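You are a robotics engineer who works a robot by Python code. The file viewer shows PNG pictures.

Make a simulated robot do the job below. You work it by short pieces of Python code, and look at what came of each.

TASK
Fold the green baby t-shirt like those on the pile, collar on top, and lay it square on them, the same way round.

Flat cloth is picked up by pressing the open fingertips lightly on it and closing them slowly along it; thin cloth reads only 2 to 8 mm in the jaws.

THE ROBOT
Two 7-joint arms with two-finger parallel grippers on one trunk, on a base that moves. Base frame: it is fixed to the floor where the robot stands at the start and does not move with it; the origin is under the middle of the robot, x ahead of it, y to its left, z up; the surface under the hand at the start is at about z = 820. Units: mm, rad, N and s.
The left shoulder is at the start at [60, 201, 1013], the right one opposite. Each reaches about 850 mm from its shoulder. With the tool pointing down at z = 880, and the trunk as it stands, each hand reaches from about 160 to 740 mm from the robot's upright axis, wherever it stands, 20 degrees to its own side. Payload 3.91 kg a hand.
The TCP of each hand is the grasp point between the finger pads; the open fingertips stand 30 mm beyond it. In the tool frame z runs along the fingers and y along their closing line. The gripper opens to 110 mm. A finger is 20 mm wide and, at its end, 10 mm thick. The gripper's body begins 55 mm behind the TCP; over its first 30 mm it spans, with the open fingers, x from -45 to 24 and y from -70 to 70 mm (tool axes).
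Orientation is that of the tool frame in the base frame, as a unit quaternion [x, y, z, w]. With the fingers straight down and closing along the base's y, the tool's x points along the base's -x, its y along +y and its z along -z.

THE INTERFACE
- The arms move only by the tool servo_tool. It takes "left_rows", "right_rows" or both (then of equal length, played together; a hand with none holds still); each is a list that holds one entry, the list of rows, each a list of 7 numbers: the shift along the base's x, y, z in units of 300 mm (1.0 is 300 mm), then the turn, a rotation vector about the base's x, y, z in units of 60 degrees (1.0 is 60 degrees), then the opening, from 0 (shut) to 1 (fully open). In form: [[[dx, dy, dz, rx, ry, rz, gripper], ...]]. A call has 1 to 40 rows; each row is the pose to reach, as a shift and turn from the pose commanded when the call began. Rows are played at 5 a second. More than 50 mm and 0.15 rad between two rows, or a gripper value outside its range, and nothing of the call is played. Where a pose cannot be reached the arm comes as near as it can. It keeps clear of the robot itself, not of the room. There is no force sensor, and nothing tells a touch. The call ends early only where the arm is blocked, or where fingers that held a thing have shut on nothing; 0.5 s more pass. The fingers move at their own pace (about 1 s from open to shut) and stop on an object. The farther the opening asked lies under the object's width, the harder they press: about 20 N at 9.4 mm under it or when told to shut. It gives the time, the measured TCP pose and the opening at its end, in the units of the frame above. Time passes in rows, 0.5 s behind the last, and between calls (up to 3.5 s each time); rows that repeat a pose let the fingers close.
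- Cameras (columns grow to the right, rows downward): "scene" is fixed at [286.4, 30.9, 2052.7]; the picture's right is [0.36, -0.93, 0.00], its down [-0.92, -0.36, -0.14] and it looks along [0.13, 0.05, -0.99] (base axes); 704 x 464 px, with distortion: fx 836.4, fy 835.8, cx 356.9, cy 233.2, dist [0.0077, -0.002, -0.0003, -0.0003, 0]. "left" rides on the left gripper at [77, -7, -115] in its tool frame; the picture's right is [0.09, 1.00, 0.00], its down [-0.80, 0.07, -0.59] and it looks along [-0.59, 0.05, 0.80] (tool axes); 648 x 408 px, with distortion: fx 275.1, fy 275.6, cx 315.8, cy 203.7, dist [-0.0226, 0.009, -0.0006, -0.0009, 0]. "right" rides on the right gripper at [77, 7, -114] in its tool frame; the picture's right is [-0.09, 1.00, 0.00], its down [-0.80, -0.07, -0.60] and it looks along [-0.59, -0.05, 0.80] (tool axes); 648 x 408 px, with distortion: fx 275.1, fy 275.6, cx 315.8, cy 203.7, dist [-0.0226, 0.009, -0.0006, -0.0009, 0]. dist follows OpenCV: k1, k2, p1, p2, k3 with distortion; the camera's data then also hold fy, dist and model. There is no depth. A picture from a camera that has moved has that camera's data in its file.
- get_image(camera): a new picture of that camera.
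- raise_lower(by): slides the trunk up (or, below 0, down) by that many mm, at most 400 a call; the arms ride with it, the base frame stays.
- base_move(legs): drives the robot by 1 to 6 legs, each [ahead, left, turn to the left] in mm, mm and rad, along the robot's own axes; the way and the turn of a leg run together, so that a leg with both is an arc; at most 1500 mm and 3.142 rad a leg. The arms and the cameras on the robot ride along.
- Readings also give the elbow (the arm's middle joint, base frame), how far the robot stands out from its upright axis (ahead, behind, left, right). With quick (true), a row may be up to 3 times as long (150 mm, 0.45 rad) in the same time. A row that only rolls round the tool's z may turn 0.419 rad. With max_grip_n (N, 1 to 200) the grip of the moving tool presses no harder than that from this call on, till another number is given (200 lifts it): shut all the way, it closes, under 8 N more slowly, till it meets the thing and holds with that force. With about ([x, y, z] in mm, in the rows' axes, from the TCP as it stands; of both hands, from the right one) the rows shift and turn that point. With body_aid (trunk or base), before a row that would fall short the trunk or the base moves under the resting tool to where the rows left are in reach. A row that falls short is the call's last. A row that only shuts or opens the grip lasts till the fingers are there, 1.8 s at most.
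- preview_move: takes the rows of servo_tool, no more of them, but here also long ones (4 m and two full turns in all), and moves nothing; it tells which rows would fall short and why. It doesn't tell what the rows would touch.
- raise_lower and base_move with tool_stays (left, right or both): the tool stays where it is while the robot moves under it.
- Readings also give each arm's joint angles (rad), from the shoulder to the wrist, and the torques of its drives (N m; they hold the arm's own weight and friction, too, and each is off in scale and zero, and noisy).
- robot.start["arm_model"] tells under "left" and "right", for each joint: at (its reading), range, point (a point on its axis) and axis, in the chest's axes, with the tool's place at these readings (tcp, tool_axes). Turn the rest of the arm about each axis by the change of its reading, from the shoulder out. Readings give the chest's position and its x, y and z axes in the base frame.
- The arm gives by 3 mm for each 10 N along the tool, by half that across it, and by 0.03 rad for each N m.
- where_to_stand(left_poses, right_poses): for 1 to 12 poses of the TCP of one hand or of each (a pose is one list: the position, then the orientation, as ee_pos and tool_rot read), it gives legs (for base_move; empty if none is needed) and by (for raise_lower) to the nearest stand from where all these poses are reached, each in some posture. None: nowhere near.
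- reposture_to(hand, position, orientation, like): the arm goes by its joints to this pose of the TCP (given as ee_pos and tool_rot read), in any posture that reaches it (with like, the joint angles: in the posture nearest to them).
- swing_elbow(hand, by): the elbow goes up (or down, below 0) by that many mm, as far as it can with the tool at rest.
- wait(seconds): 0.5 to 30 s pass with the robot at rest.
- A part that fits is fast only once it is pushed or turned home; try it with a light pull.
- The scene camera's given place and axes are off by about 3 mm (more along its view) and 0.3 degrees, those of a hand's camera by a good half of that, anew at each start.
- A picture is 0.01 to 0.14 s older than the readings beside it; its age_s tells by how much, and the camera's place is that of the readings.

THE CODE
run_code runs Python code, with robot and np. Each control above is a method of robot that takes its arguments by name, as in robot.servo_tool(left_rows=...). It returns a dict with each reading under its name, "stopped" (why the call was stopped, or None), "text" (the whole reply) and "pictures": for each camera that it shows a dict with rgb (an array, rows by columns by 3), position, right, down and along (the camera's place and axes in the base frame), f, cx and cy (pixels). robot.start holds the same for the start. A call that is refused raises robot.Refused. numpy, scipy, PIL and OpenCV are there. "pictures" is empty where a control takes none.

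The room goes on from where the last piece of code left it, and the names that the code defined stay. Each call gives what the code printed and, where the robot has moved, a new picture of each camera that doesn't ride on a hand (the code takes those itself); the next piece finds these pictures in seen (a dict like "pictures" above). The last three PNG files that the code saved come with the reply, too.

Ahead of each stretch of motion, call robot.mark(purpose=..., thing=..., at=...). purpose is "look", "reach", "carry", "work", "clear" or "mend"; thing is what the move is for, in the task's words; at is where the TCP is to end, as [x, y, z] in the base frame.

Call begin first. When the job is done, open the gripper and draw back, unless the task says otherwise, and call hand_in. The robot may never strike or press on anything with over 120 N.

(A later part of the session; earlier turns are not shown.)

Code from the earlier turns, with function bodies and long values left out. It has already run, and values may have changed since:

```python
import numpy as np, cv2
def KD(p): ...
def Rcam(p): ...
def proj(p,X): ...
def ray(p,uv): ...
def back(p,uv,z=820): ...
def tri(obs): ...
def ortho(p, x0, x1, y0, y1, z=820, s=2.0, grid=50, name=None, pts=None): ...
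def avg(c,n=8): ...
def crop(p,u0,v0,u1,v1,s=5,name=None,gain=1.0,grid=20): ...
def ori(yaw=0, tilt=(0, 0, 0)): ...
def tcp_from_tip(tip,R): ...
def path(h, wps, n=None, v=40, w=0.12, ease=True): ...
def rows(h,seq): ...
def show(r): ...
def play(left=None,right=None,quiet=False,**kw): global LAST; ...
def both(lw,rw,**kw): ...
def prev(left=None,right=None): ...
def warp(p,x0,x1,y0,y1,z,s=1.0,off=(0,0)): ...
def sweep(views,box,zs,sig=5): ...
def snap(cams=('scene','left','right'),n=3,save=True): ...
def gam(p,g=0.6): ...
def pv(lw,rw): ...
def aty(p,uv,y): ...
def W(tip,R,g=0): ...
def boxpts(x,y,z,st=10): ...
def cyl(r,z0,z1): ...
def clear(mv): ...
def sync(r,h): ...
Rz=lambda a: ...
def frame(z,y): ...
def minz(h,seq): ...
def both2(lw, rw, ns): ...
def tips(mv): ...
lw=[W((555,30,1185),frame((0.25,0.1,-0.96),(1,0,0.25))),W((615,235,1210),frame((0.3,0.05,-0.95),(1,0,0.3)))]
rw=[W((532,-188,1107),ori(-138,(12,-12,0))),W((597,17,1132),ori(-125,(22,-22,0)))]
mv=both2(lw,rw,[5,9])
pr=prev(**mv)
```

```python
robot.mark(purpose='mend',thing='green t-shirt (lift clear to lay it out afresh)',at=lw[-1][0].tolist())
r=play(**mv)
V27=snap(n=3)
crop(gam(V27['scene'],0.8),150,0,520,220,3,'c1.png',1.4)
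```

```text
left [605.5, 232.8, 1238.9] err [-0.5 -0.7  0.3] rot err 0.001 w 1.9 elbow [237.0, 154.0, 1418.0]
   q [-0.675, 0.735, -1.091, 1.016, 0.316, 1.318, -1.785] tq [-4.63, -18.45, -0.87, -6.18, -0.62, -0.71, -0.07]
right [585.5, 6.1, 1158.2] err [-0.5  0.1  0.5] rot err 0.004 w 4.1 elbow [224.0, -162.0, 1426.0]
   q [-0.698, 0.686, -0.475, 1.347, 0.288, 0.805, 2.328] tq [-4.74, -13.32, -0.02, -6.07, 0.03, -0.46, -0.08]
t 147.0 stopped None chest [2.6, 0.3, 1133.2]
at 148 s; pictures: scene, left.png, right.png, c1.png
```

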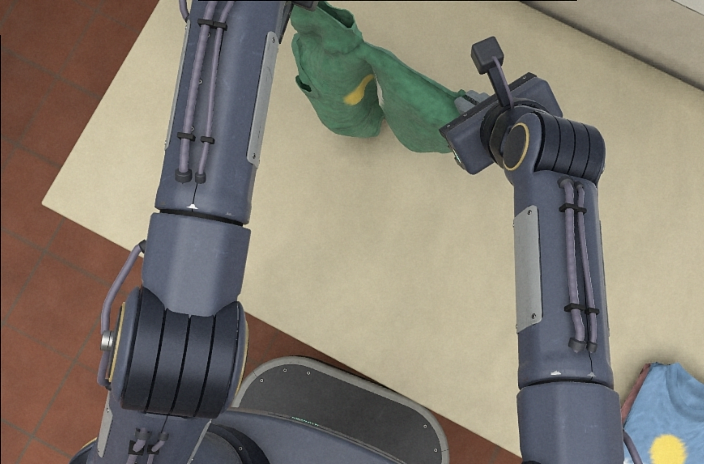

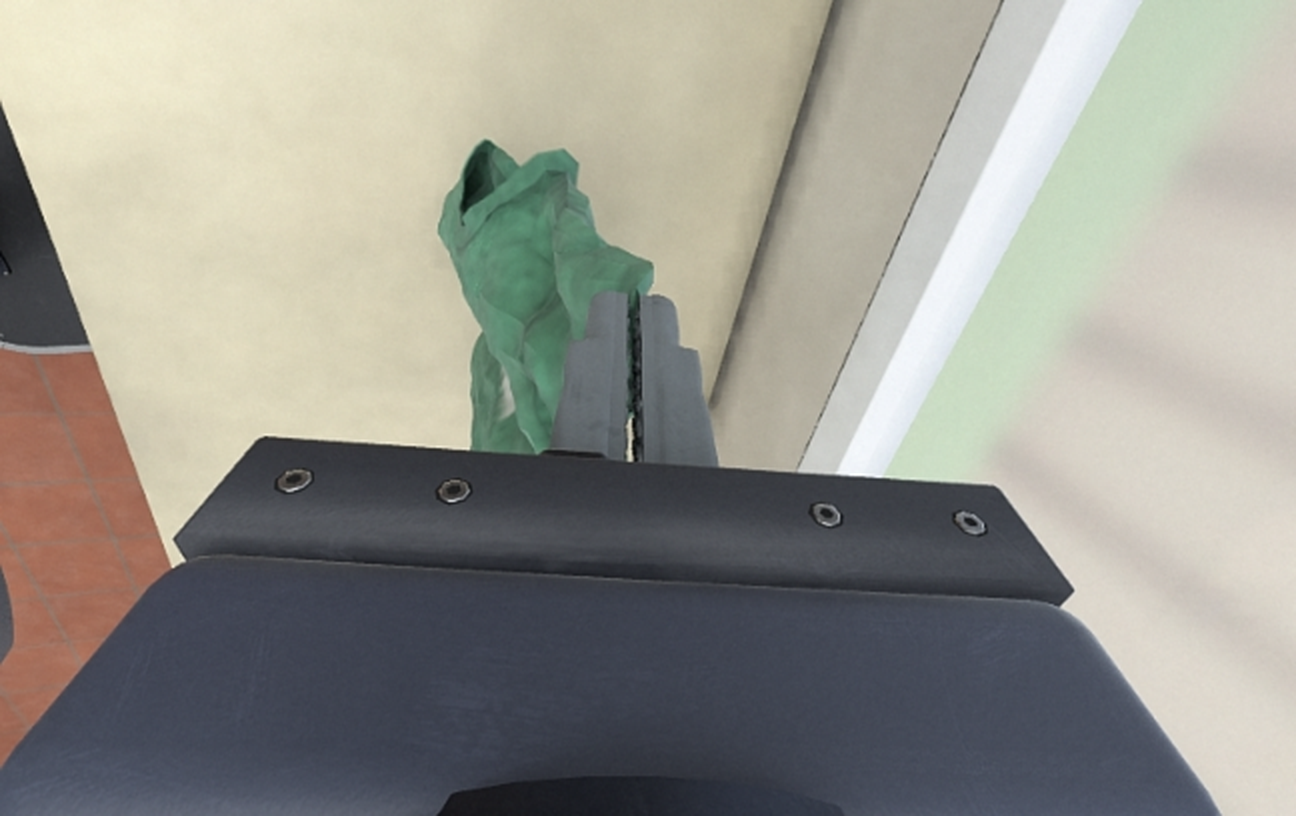

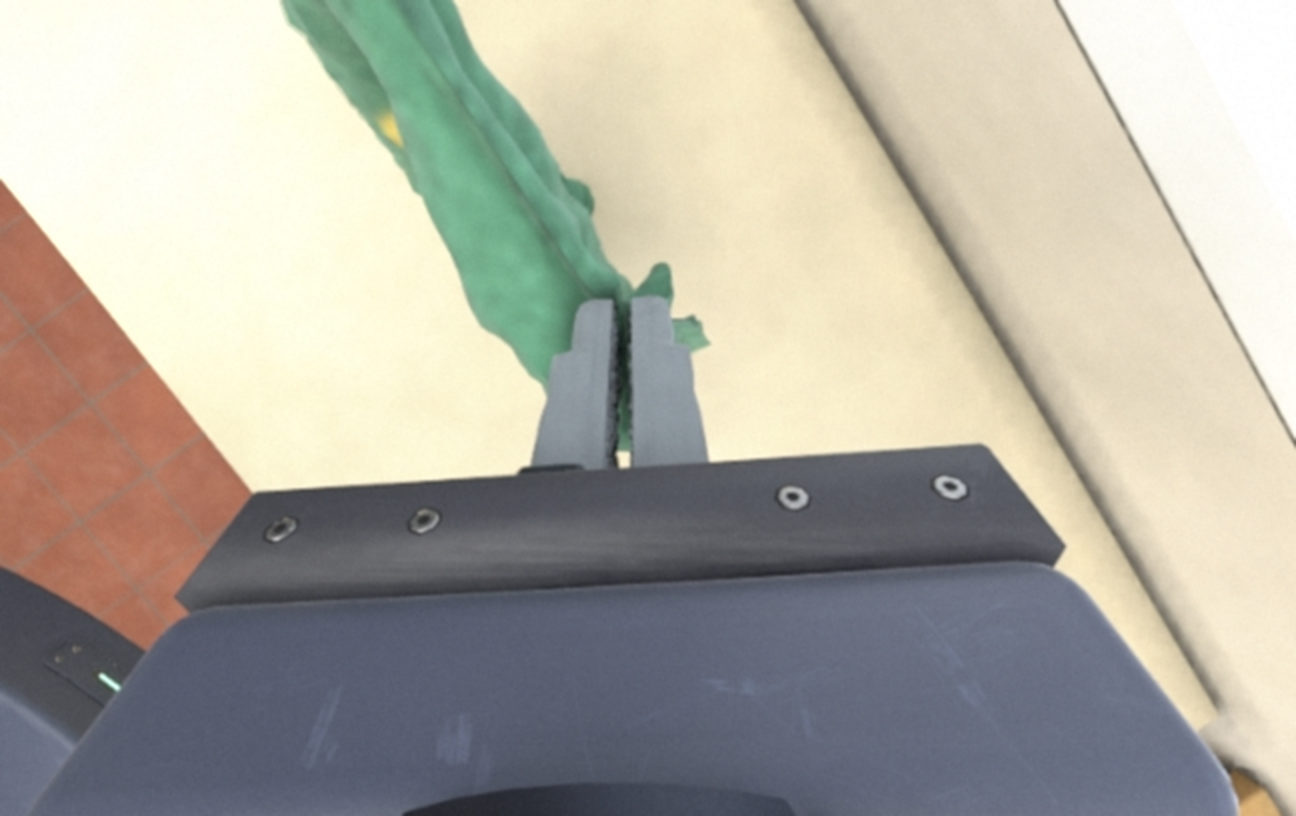

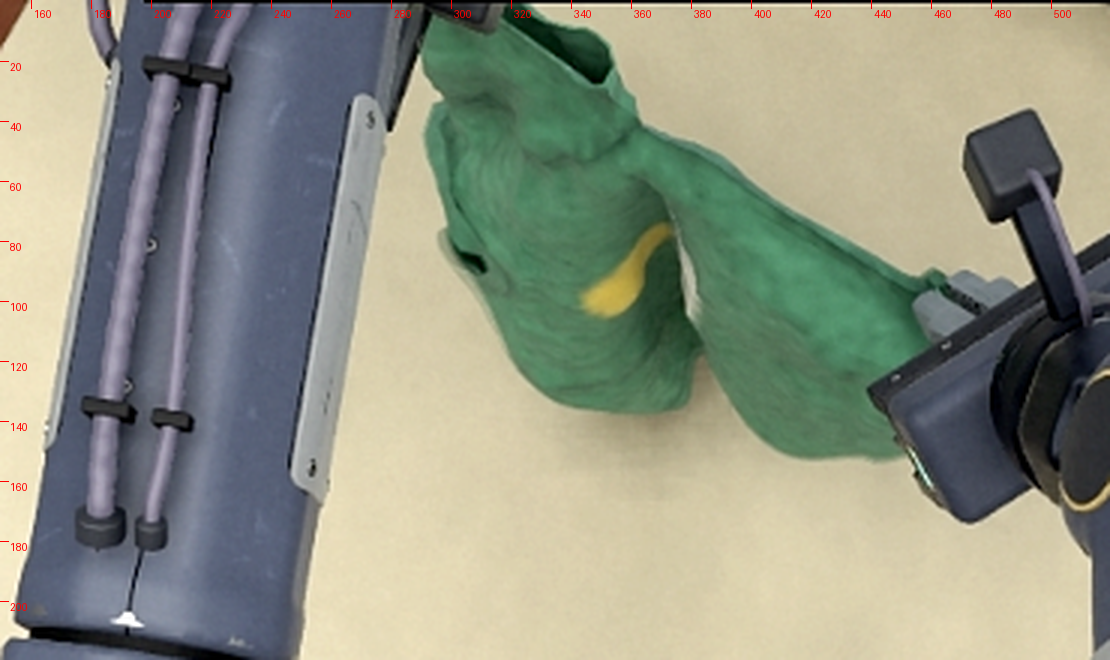

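```python
Lp=np.array([(690,255,1203),(640,205,1130),(560,125,1040),(470,50,965),(390,25,915),(330,22,882)],float)
off=np.array([(-18,-218,-78),(-10,-218,-77),(5,-219,-75),(25,-220,-68),(45,-221,-52),(62,-221,-32)],float)
ll=[0.55,0.5,0.45,0.38,0.3,0.22]
lw=[W(p,frame((a,0.05,-np.sqrt(1-a*a)),(1,0,0))) for p,a in zip(Lp,ll)]
rw=[W(p+o,ori(y,(a,-b,0))) for p,o,y,a,b in zip(Lp,off,[-125,-125,-128,-132,-135,-135],[22,20,18,16,15,15],[32,30,28,25,22,20])]
mv=both2(lw,rw,[4,5,6,6,5,5]); print(tips(mv),clear(mv),minz('left',mv['left']),minz('right',mv['right'])); pr=prev(**mv)
if 'every row' in pr['text']:
    robot.mark(purpose='mend',thing='green t-shirt (lay it out afresh, back up)',at=lw[-1][0].tolist())
    r=play(**mv)
    V28=snap(n=3)
    ortho(V28['scene'],250,750,-320,230,z=826,s=2.2,name='o1.png')
```

```text
[232, 232, 232, 232, 232, 231, 231, 231, 231, 231, 231, 231, 231, 231, 231, 231, 231, 231, 231, 231, 231, 231, 231, 231, 231, 231, 231, 231, 231, 231, 231] [134, 134, 134, 133, 132, 131, 130, 129, 128, 127, 127, 127, 127, 126, 126, 126, 126, 126, 125, 125, 125, 125, 126, 126, 126, 127, 127, 128, 128, 129, 129] 947 904
every row is in reach
left [323.2, 19.9, 911.2] err [-0.2 -0.6 -0. ] rot err 0.003 w 1.9 elbow [145.0, 4.0, 1394.0]
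   q [-1.271, 1.018, -0.682, 2.224, 0.684, 0.213, -1.471] tq [-2.4, -15.74, -0.66, -1.96, -0.3, -0.25, -0.07]
right [381.3, -206.7, 877.0] err [-0.6 -0.1 -0.2] rot err 0.005 w 4.1 elbow [256.0, -374.0, 1348.0]
   q [0.426, 0.691, 0.147, 2.306, 0.258, -0.213, 1.705] tq [-3.88, -11.89, 2.25, -0.3, -0.07, -0.32, 0.02]
t 155.6 stopped None chest [1.7, -1.2, 1133.2]
at 156 s; pictures: scene, left.png, right.png, o1.png
```

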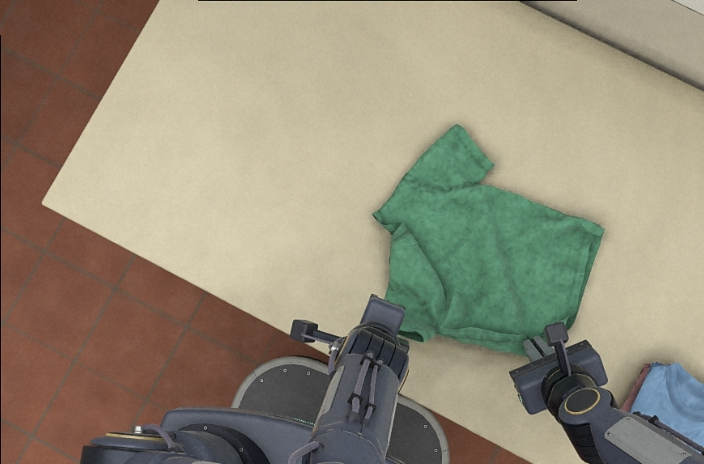

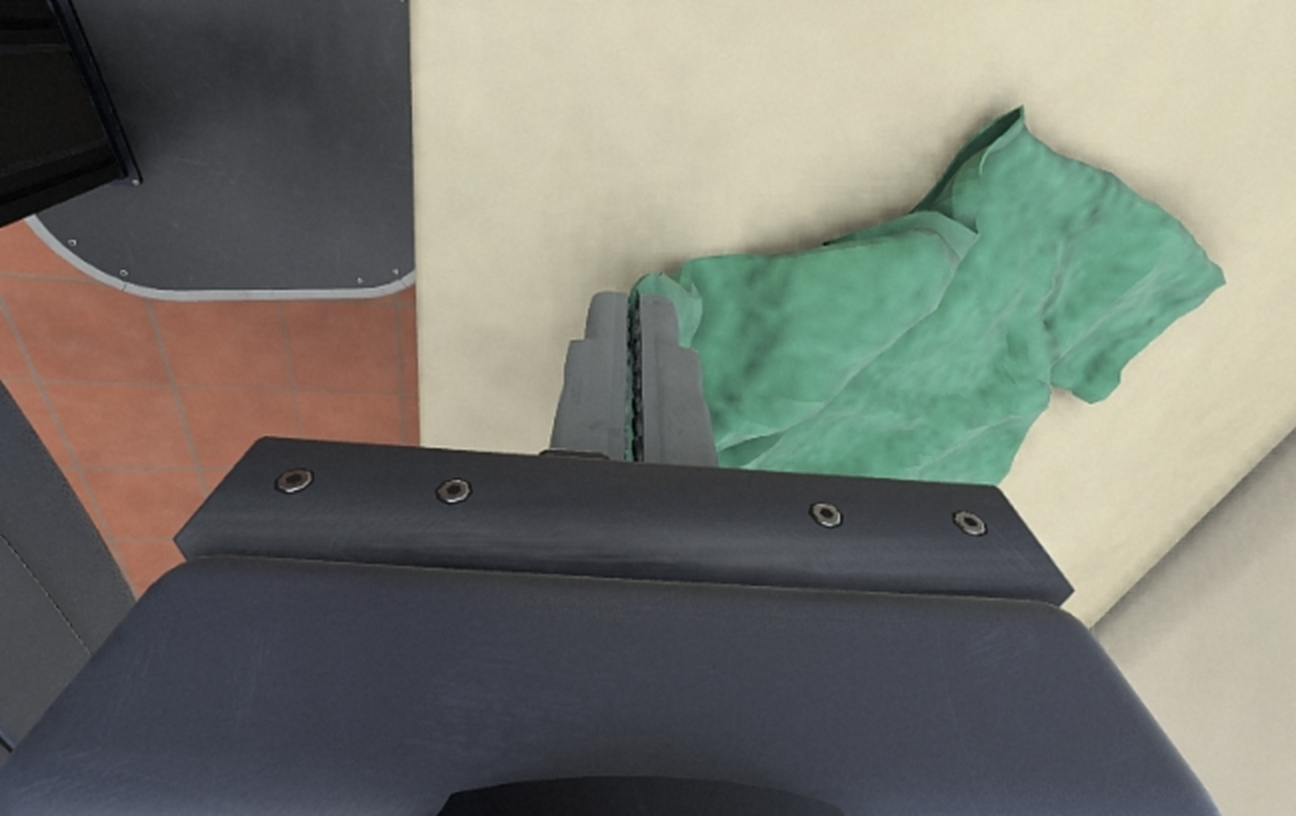

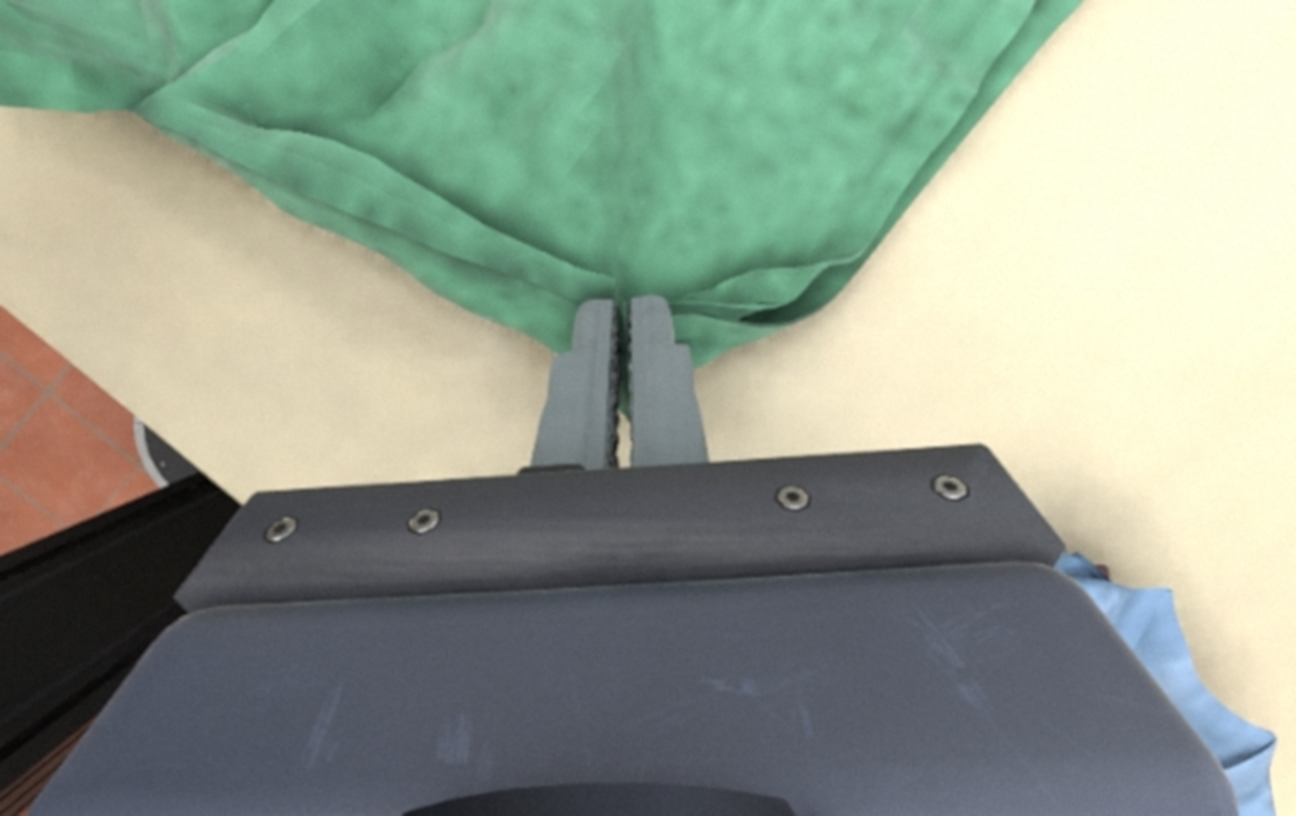

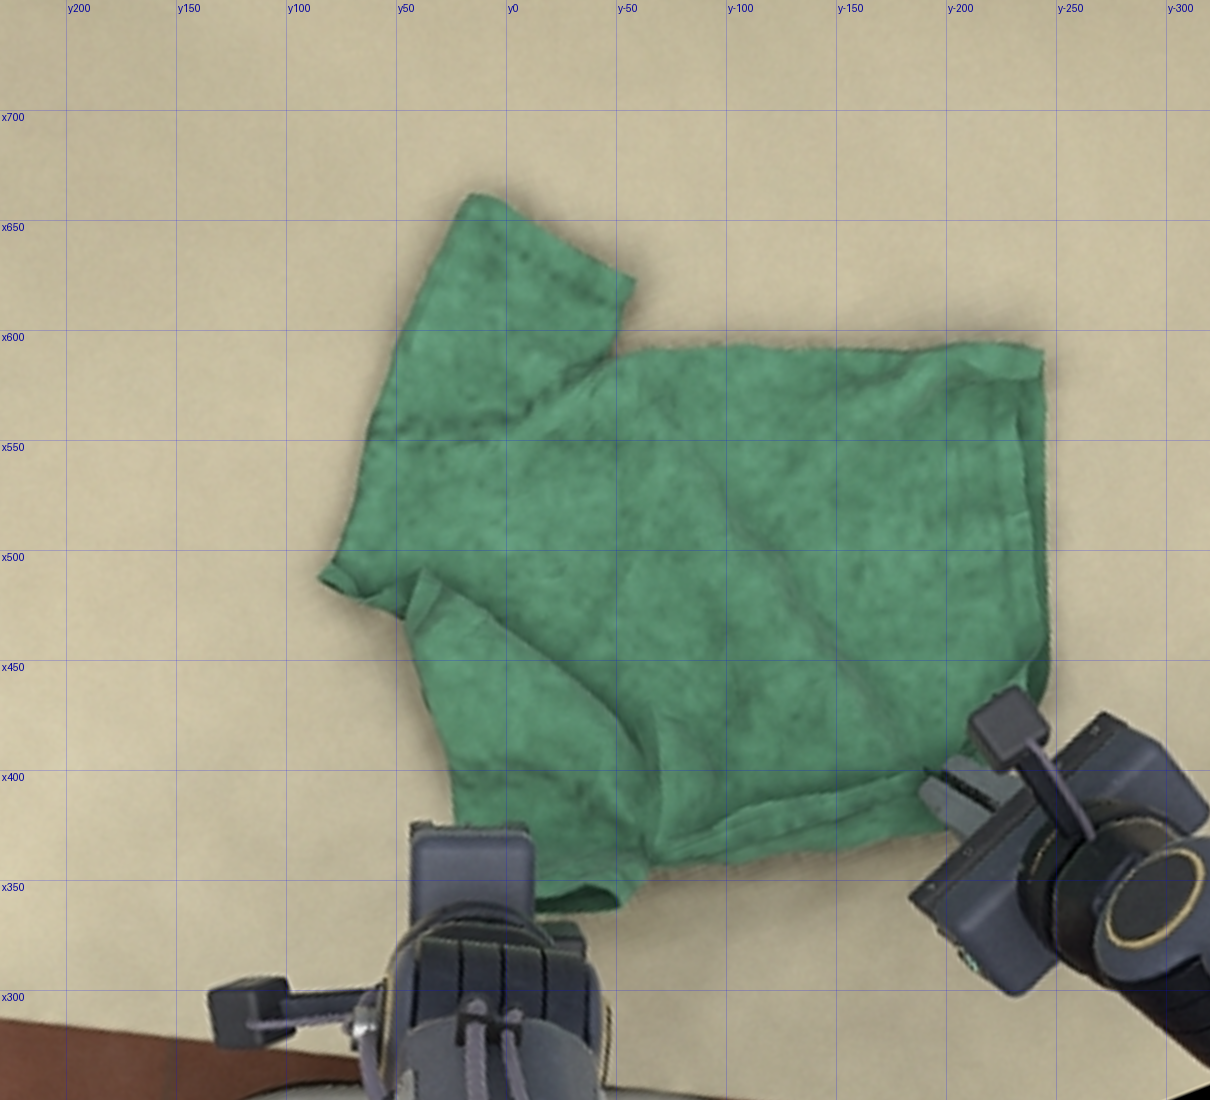

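```python
RlV=frame((0.12,0.08,-0.99),(1,0,0))
lw=[W((338,14,885),frame((0.18,0.06,-0.98),(1,0,0))),W((348,6,886),RlV)]
Rr1=ori(-180,(5,8,0))
rw=[W((406,-208,852),ori(-158,(10,-6,0))),W((426,-212,835),Rr1)]
mv=both2(lw,rw,[4,4]); print(tips(mv)); 
t0=np.array([426,-212,835.])
mv['right']+=[W(t0,Rr1,16)]*3+[W(t0+[1,-1,8],Rr1,16),W(t0+[3,-2,25],Rr1,16),W(t0+[8,0,50],Rr1,14)]
pr=prev(**mv)
if 'every row' in pr['text']:
    robot.mark(purpose='work',thing='green t-shirt (fold the near side in at the hem)',at=rw[-1][0].tolist())
    r=play(**mv,quiet=True)
    s=path('right',[W((490,-110,915),ori(-130,(12,0,0)),0),W((545,30,885),ori(-80,(22,0,0)),0)],v=40,w=0.12)
    print(clear(dict(left=[mv['left'][-1]]*len(s),right=s))); pr=prev(right=s)
```

```text
[233, 234, 234, 234, 234, 235, 236, 237]
every row is in reach
[99, 95, 90, 84, 77, 70, 63, 56, 50, 45, 42, 41, 41, 43, 47, 53, 57, 61, 64]
every row is in reach
at 160 s; pictures: scene
```

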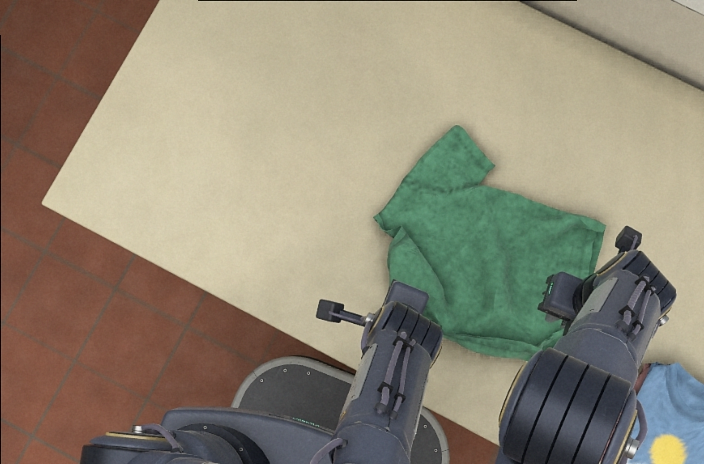

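```python
s=path('right',[W((500,-110,905),ori(-135,(10,0,0)),0),W((540,40,865),ori(-90,(15,0,0)),0)],v=40,w=0.12)
print(clear(dict(left=[mv['left'][-1]]*len(s),right=s))); pr=prev(right=s)
if 'every row' in pr['text']:
    robot.mark(purpose='reach',thing='far shoulder of the green t-shirt (hold it down)',at=[535,42,852])
    r=play(right=s)
    V29=snap(n=3)
    ortho(V29['scene'],250,750,-320,230,z=826,s=2.2,name='o1.png')
```

```text
[99, 95, 90, 83, 76, 69, 62, 55, 50, 45, 42, 41, 43, 47, 52, 57, 62]
every row is in reach
left [344.1, 3.5, 915.8] err [-0.3 -0.1  0.1] rot err 0.005 w 1.9 elbow [147.0, -12.0, 1381.0]
   q [-1.276, 1.08, -0.756, 2.063, 0.618, 0.459, -1.422] tq [-2.25, -18.0, -0.97, -2.58, -0.34, -0.19, -0.14]
right [539.4, 32.5, 893.8] err [-0.6  0.3 -0.2] rot err 0.004 w 0.0 elbow [332.0, -108.0, 1311.0]
   q [-0.501, 1.161, -0.307, 1.328, 0.3, 0.724, 1.714] tq [-6.19, -18.25, 0.79, -4.05, 0.25, -0.18, -0.04]
t 163.6 stopped None chest [2.3, -0.3, 1133.4]
at 164 s; pictures: scene, left.png, right.png, o1.png
```

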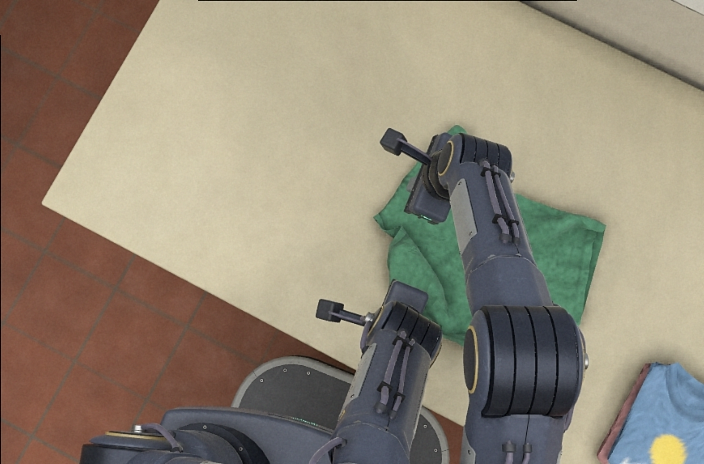

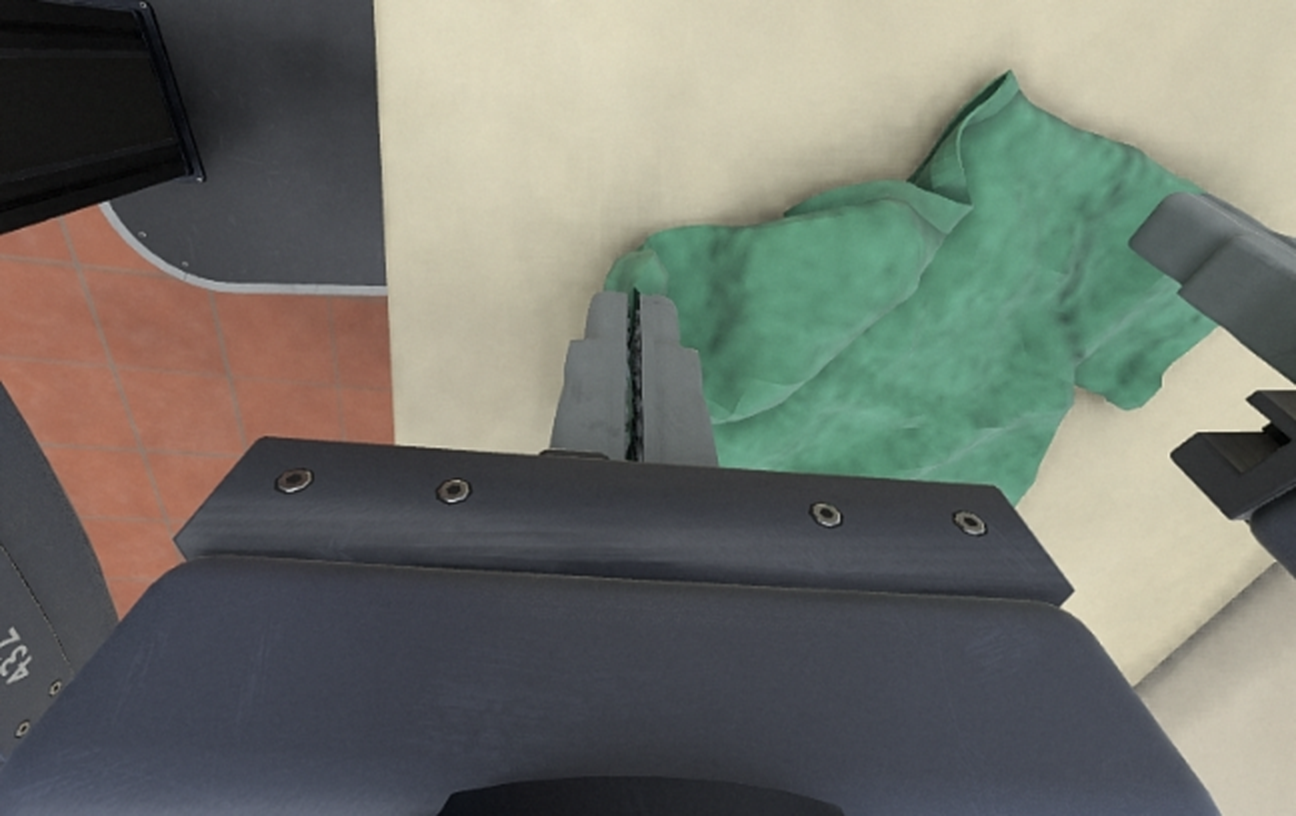

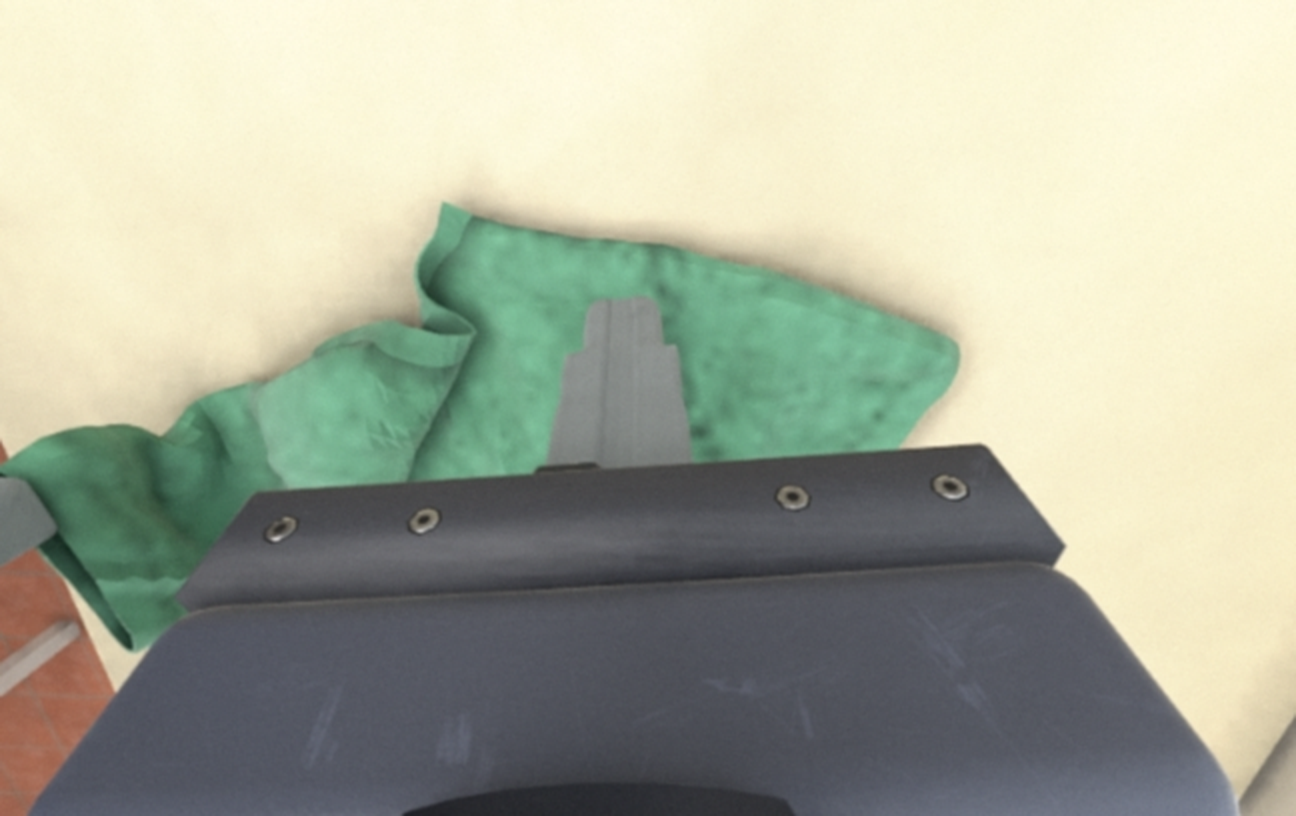

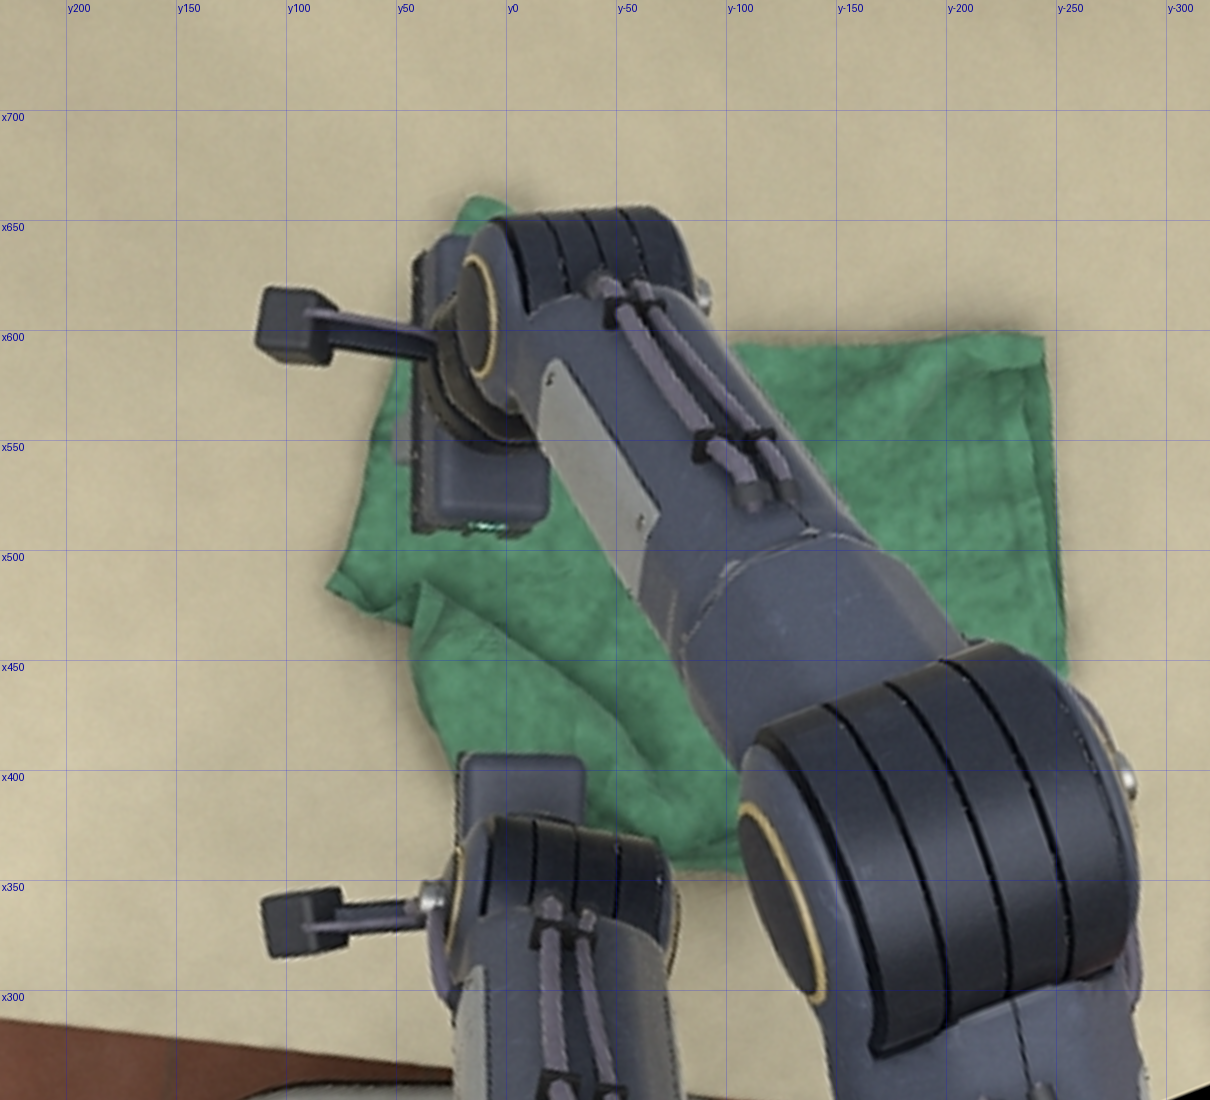

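```python
Rp=ori(-90,(6,0,0)); t0=np.array([527,50,822.])
s=path('right',[W(t0+[0,0,8],Rp,0)],n=3)+[W(t0+[0,0,2],Rp,0),W(t0,Rp,0)]
pr=prev(right=s); r=play(right=s)
lw=[W((322,20,872),frame((0.1,0.04,-0.99),(1,0,0))),W((292,28,856),frame((0.04,0.0,-0.99),(1,0,0)))]
rw=[W(t0+[9,3,0],Rp,0),W(t0+[20,7,0],Rp,0)]
mv=both2(lw,rw,[4,5]); print(tips(mv)); pr=prev(**mv)
```

```text
every row is in reach
left [344.1, 3.6, 915.8] err [-0.3 -0.   0.1] rot err 0.005 w 1.9 elbow [147.0, -12.0, 1381.0]
   q [-1.276, 1.079, -0.757, 2.063, 0.618, 0.459, -1.422] tq [-2.05, -17.5, -0.91, -2.73, -0.29, -0.2, -0.17]
right [526.8, 47.2, 852.7] err [-0.2  0.3  0.9] rot err 0.003 w 0.0 elbow [328.0, -62.0, 1284.0]
   q [-0.599, 1.29, -0.363, 1.276, 0.194, 0.717, 1.892] tq [-5.09, -17.89, -0.01, -3.33, 0.05, -0.12, -0.08]
t 164.7 stopped None chest [2.2, -0.1, 1133.1]
[201, 208, 215, 222, 229, 236, 244, 251, 258]
every row is in reach
at 165 s; pictures: scene
```

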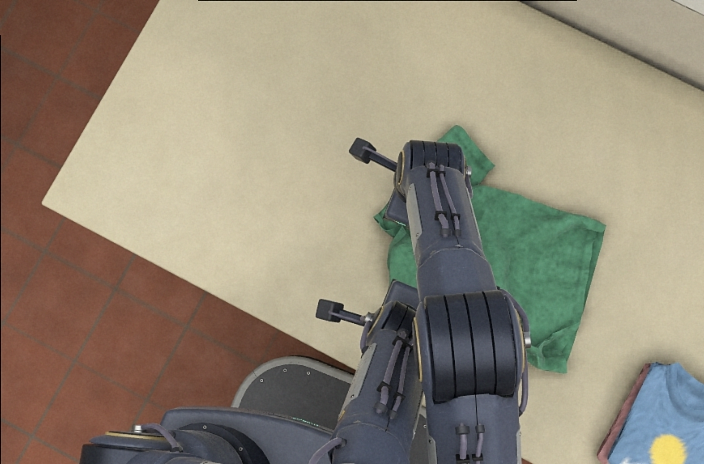

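```python
rw=[W(t0+[9,3,-1],Rp,0),W(t0+[20,7,-1],Rp,0)]
mv=both2(lw,rw,[4,5])
robot.mark(purpose='mend',thing='green t-shirt (pull the collar pleat out)',at=lw[-1][0].tolist())
r=play(**mv)
V30=snap(n=3)
ortho(V30['scene'],250,750,-320,230,z=826,s=2.2,name='o1.png')
```

```text
left [290.3, 27.9, 886.2] err [-0.5 -0.1  0.2] rot err 0.007 w 1.9 elbow [194.0, 29.0, 1392.0]
   q [-1.079, 0.997, -0.536, 2.246, 0.733, 0.236, -1.593] tq [-2.57, -16.45, 0.15, -1.5, -0.14, -0.15, -0.15]
right [546.8, 54.2, 852.4] err [-0.2  0.3  1.6] rot err 0.002 w 0.0 elbow [335.0, -59.0, 1269.0]
   q [-0.579, 1.335, -0.368, 1.161, 0.194, 0.784, 1.897] tq [-5.81, -16.68, -0.16, -4.03, 0.09, -0.38, -0.07]
t 166.9 stopped None chest [2.0, -0.0, 1133.3]
at 167 s; pictures: scene, left.png, right.png, o1.png
```

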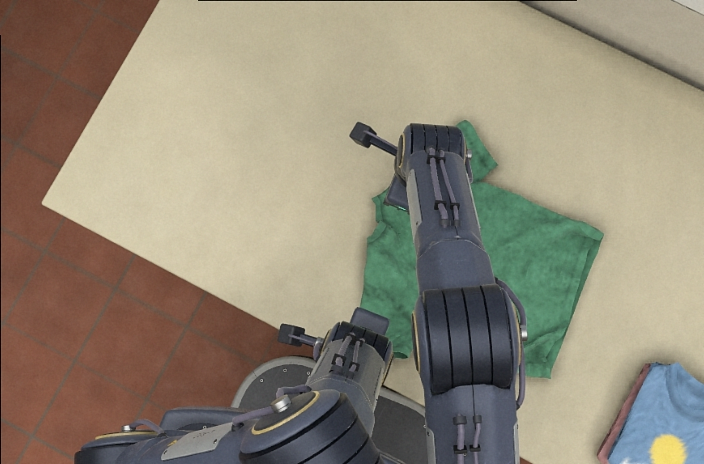

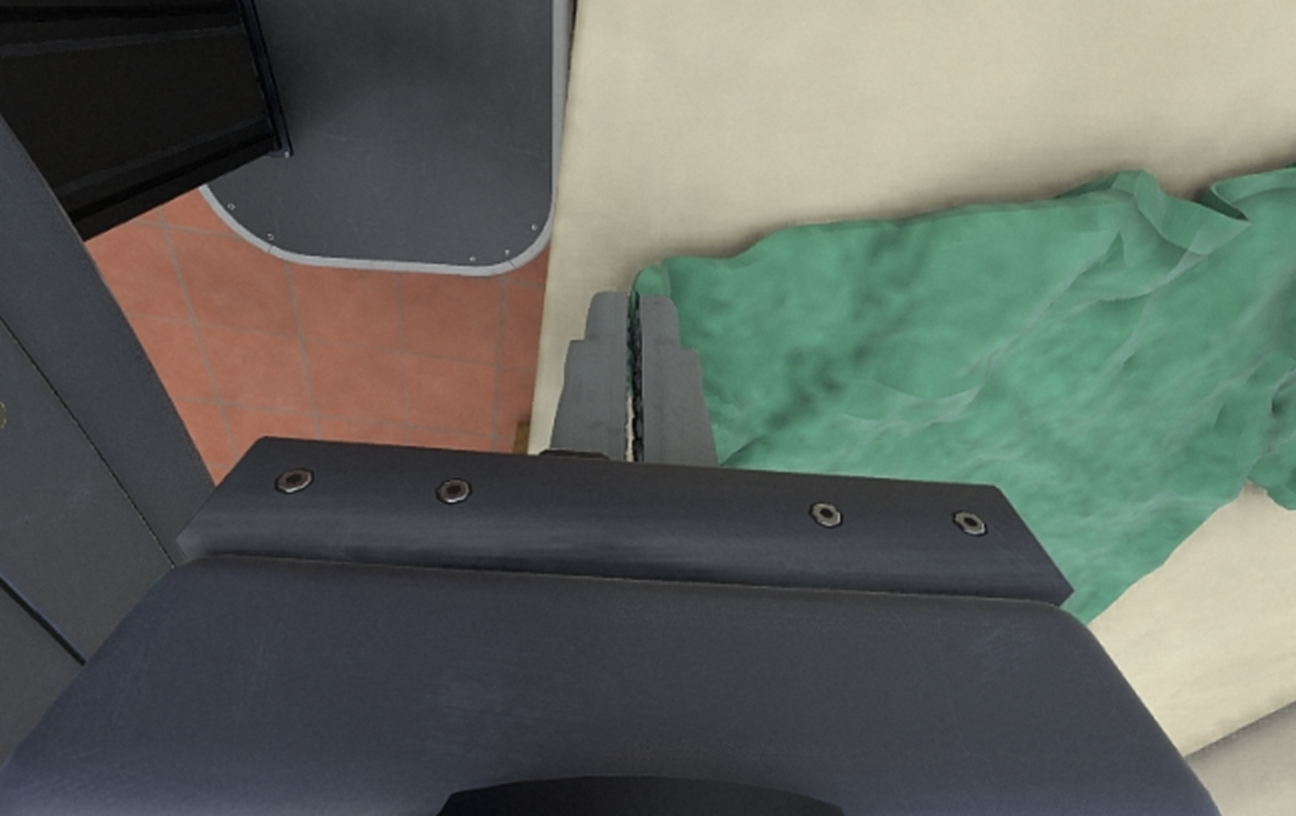

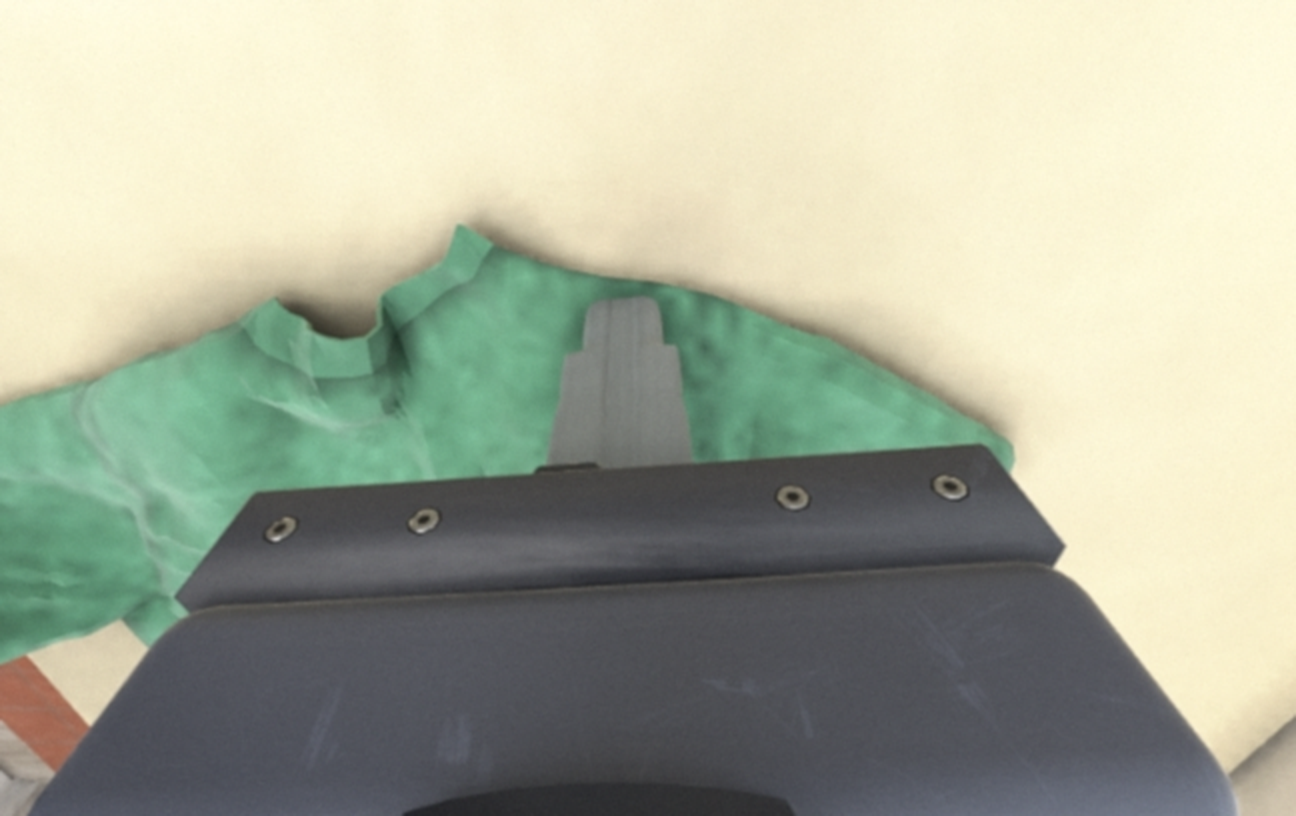

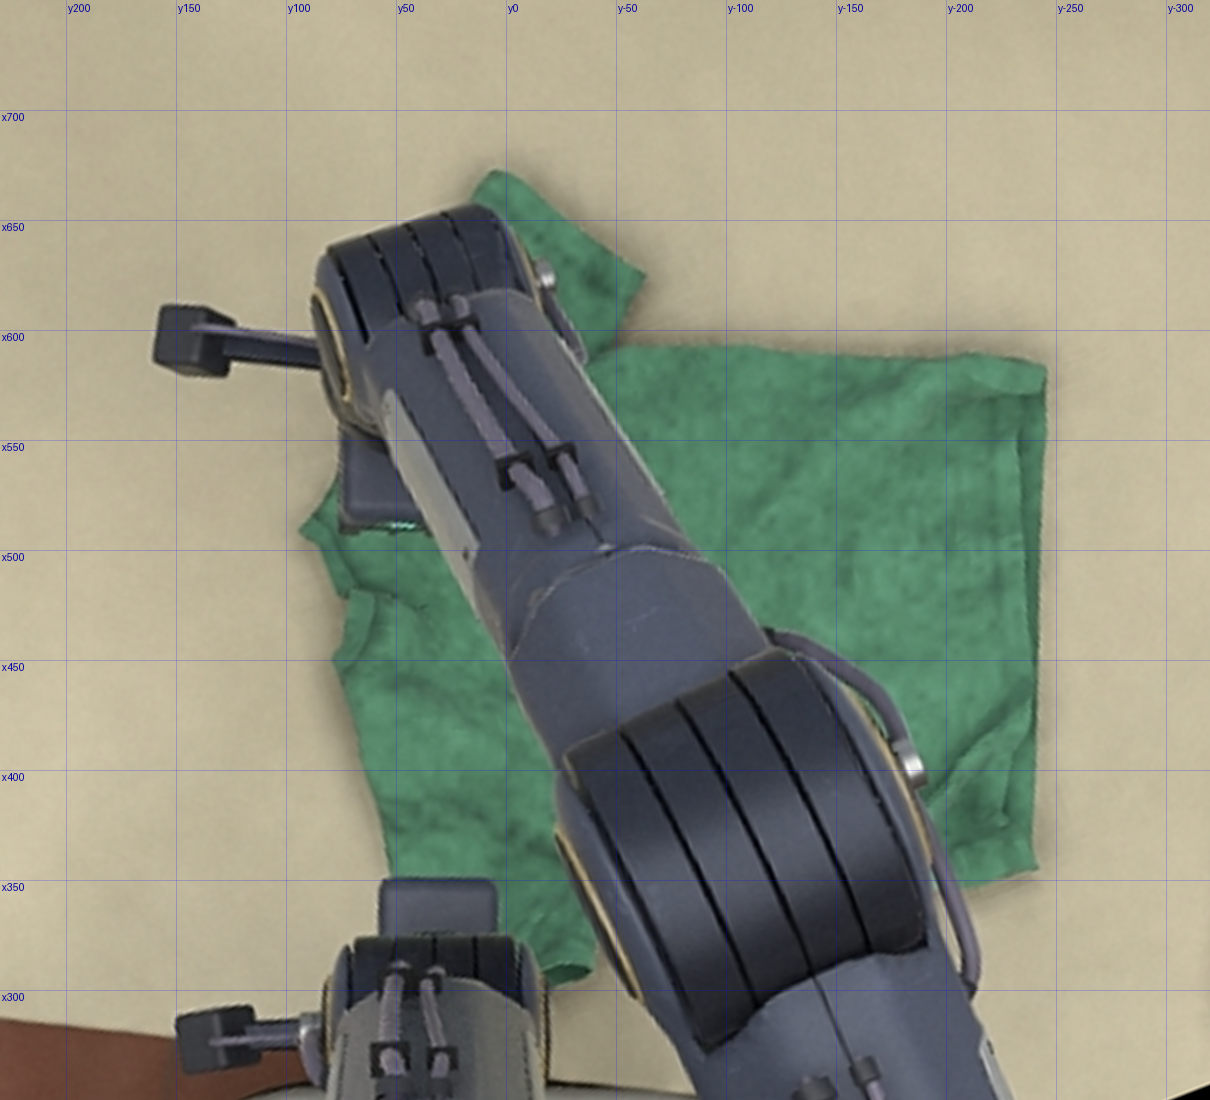

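```python
lw=[W((280,30,846),frame((0.0,0.0,-1),(1,0,0)))]
rw=[W(t0+[24,8,-1],Rp,0)]
mv=both2(lw,rw,[3]); print(tips(mv)); pr=prev(**mv)
if 'every row' in pr['text']:
    r=play(**mv)
    V31=snap(n=3,save=False)
    ortho(V31['scene'],250,750,-320,230,z=826,s=2.2,name='o1.png')
    ortho(V31['right'],300,700,-80,130,z=826,s=3,grid=20,name='o2.png')
```

```text
[263, 268, 273]
every row is in reach
left [279.9, 29.7, 875.9] err [-0.1 -0.3 -0.1] rot err 0.005 w 1.9 elbow [207.0, 30.0, 1385.0]
   q [-1.037, 1.018, -0.494, 2.246, 0.735, 0.236, -1.602] tq [-2.81, -16.26, 0.08, -1.45, -0.18, -0.05, -0.11]
right [550.9, 55.1, 852.5] err [-0.1  0.2  1.7] rot err 0.003 w 0.0 elbow [336.0, -59.0, 1266.0]
   q [-0.574, 1.344, -0.368, 1.138, 0.192, 0.799, 1.897] tq [-5.43, -17.22, -0.3, -3.86, -0.04, -0.35, -0.04]
t 168.2 stopped None chest [2.0, -0.0, 1133.3]
at 168 s; pictures: scene, o1.png, o2.png
```

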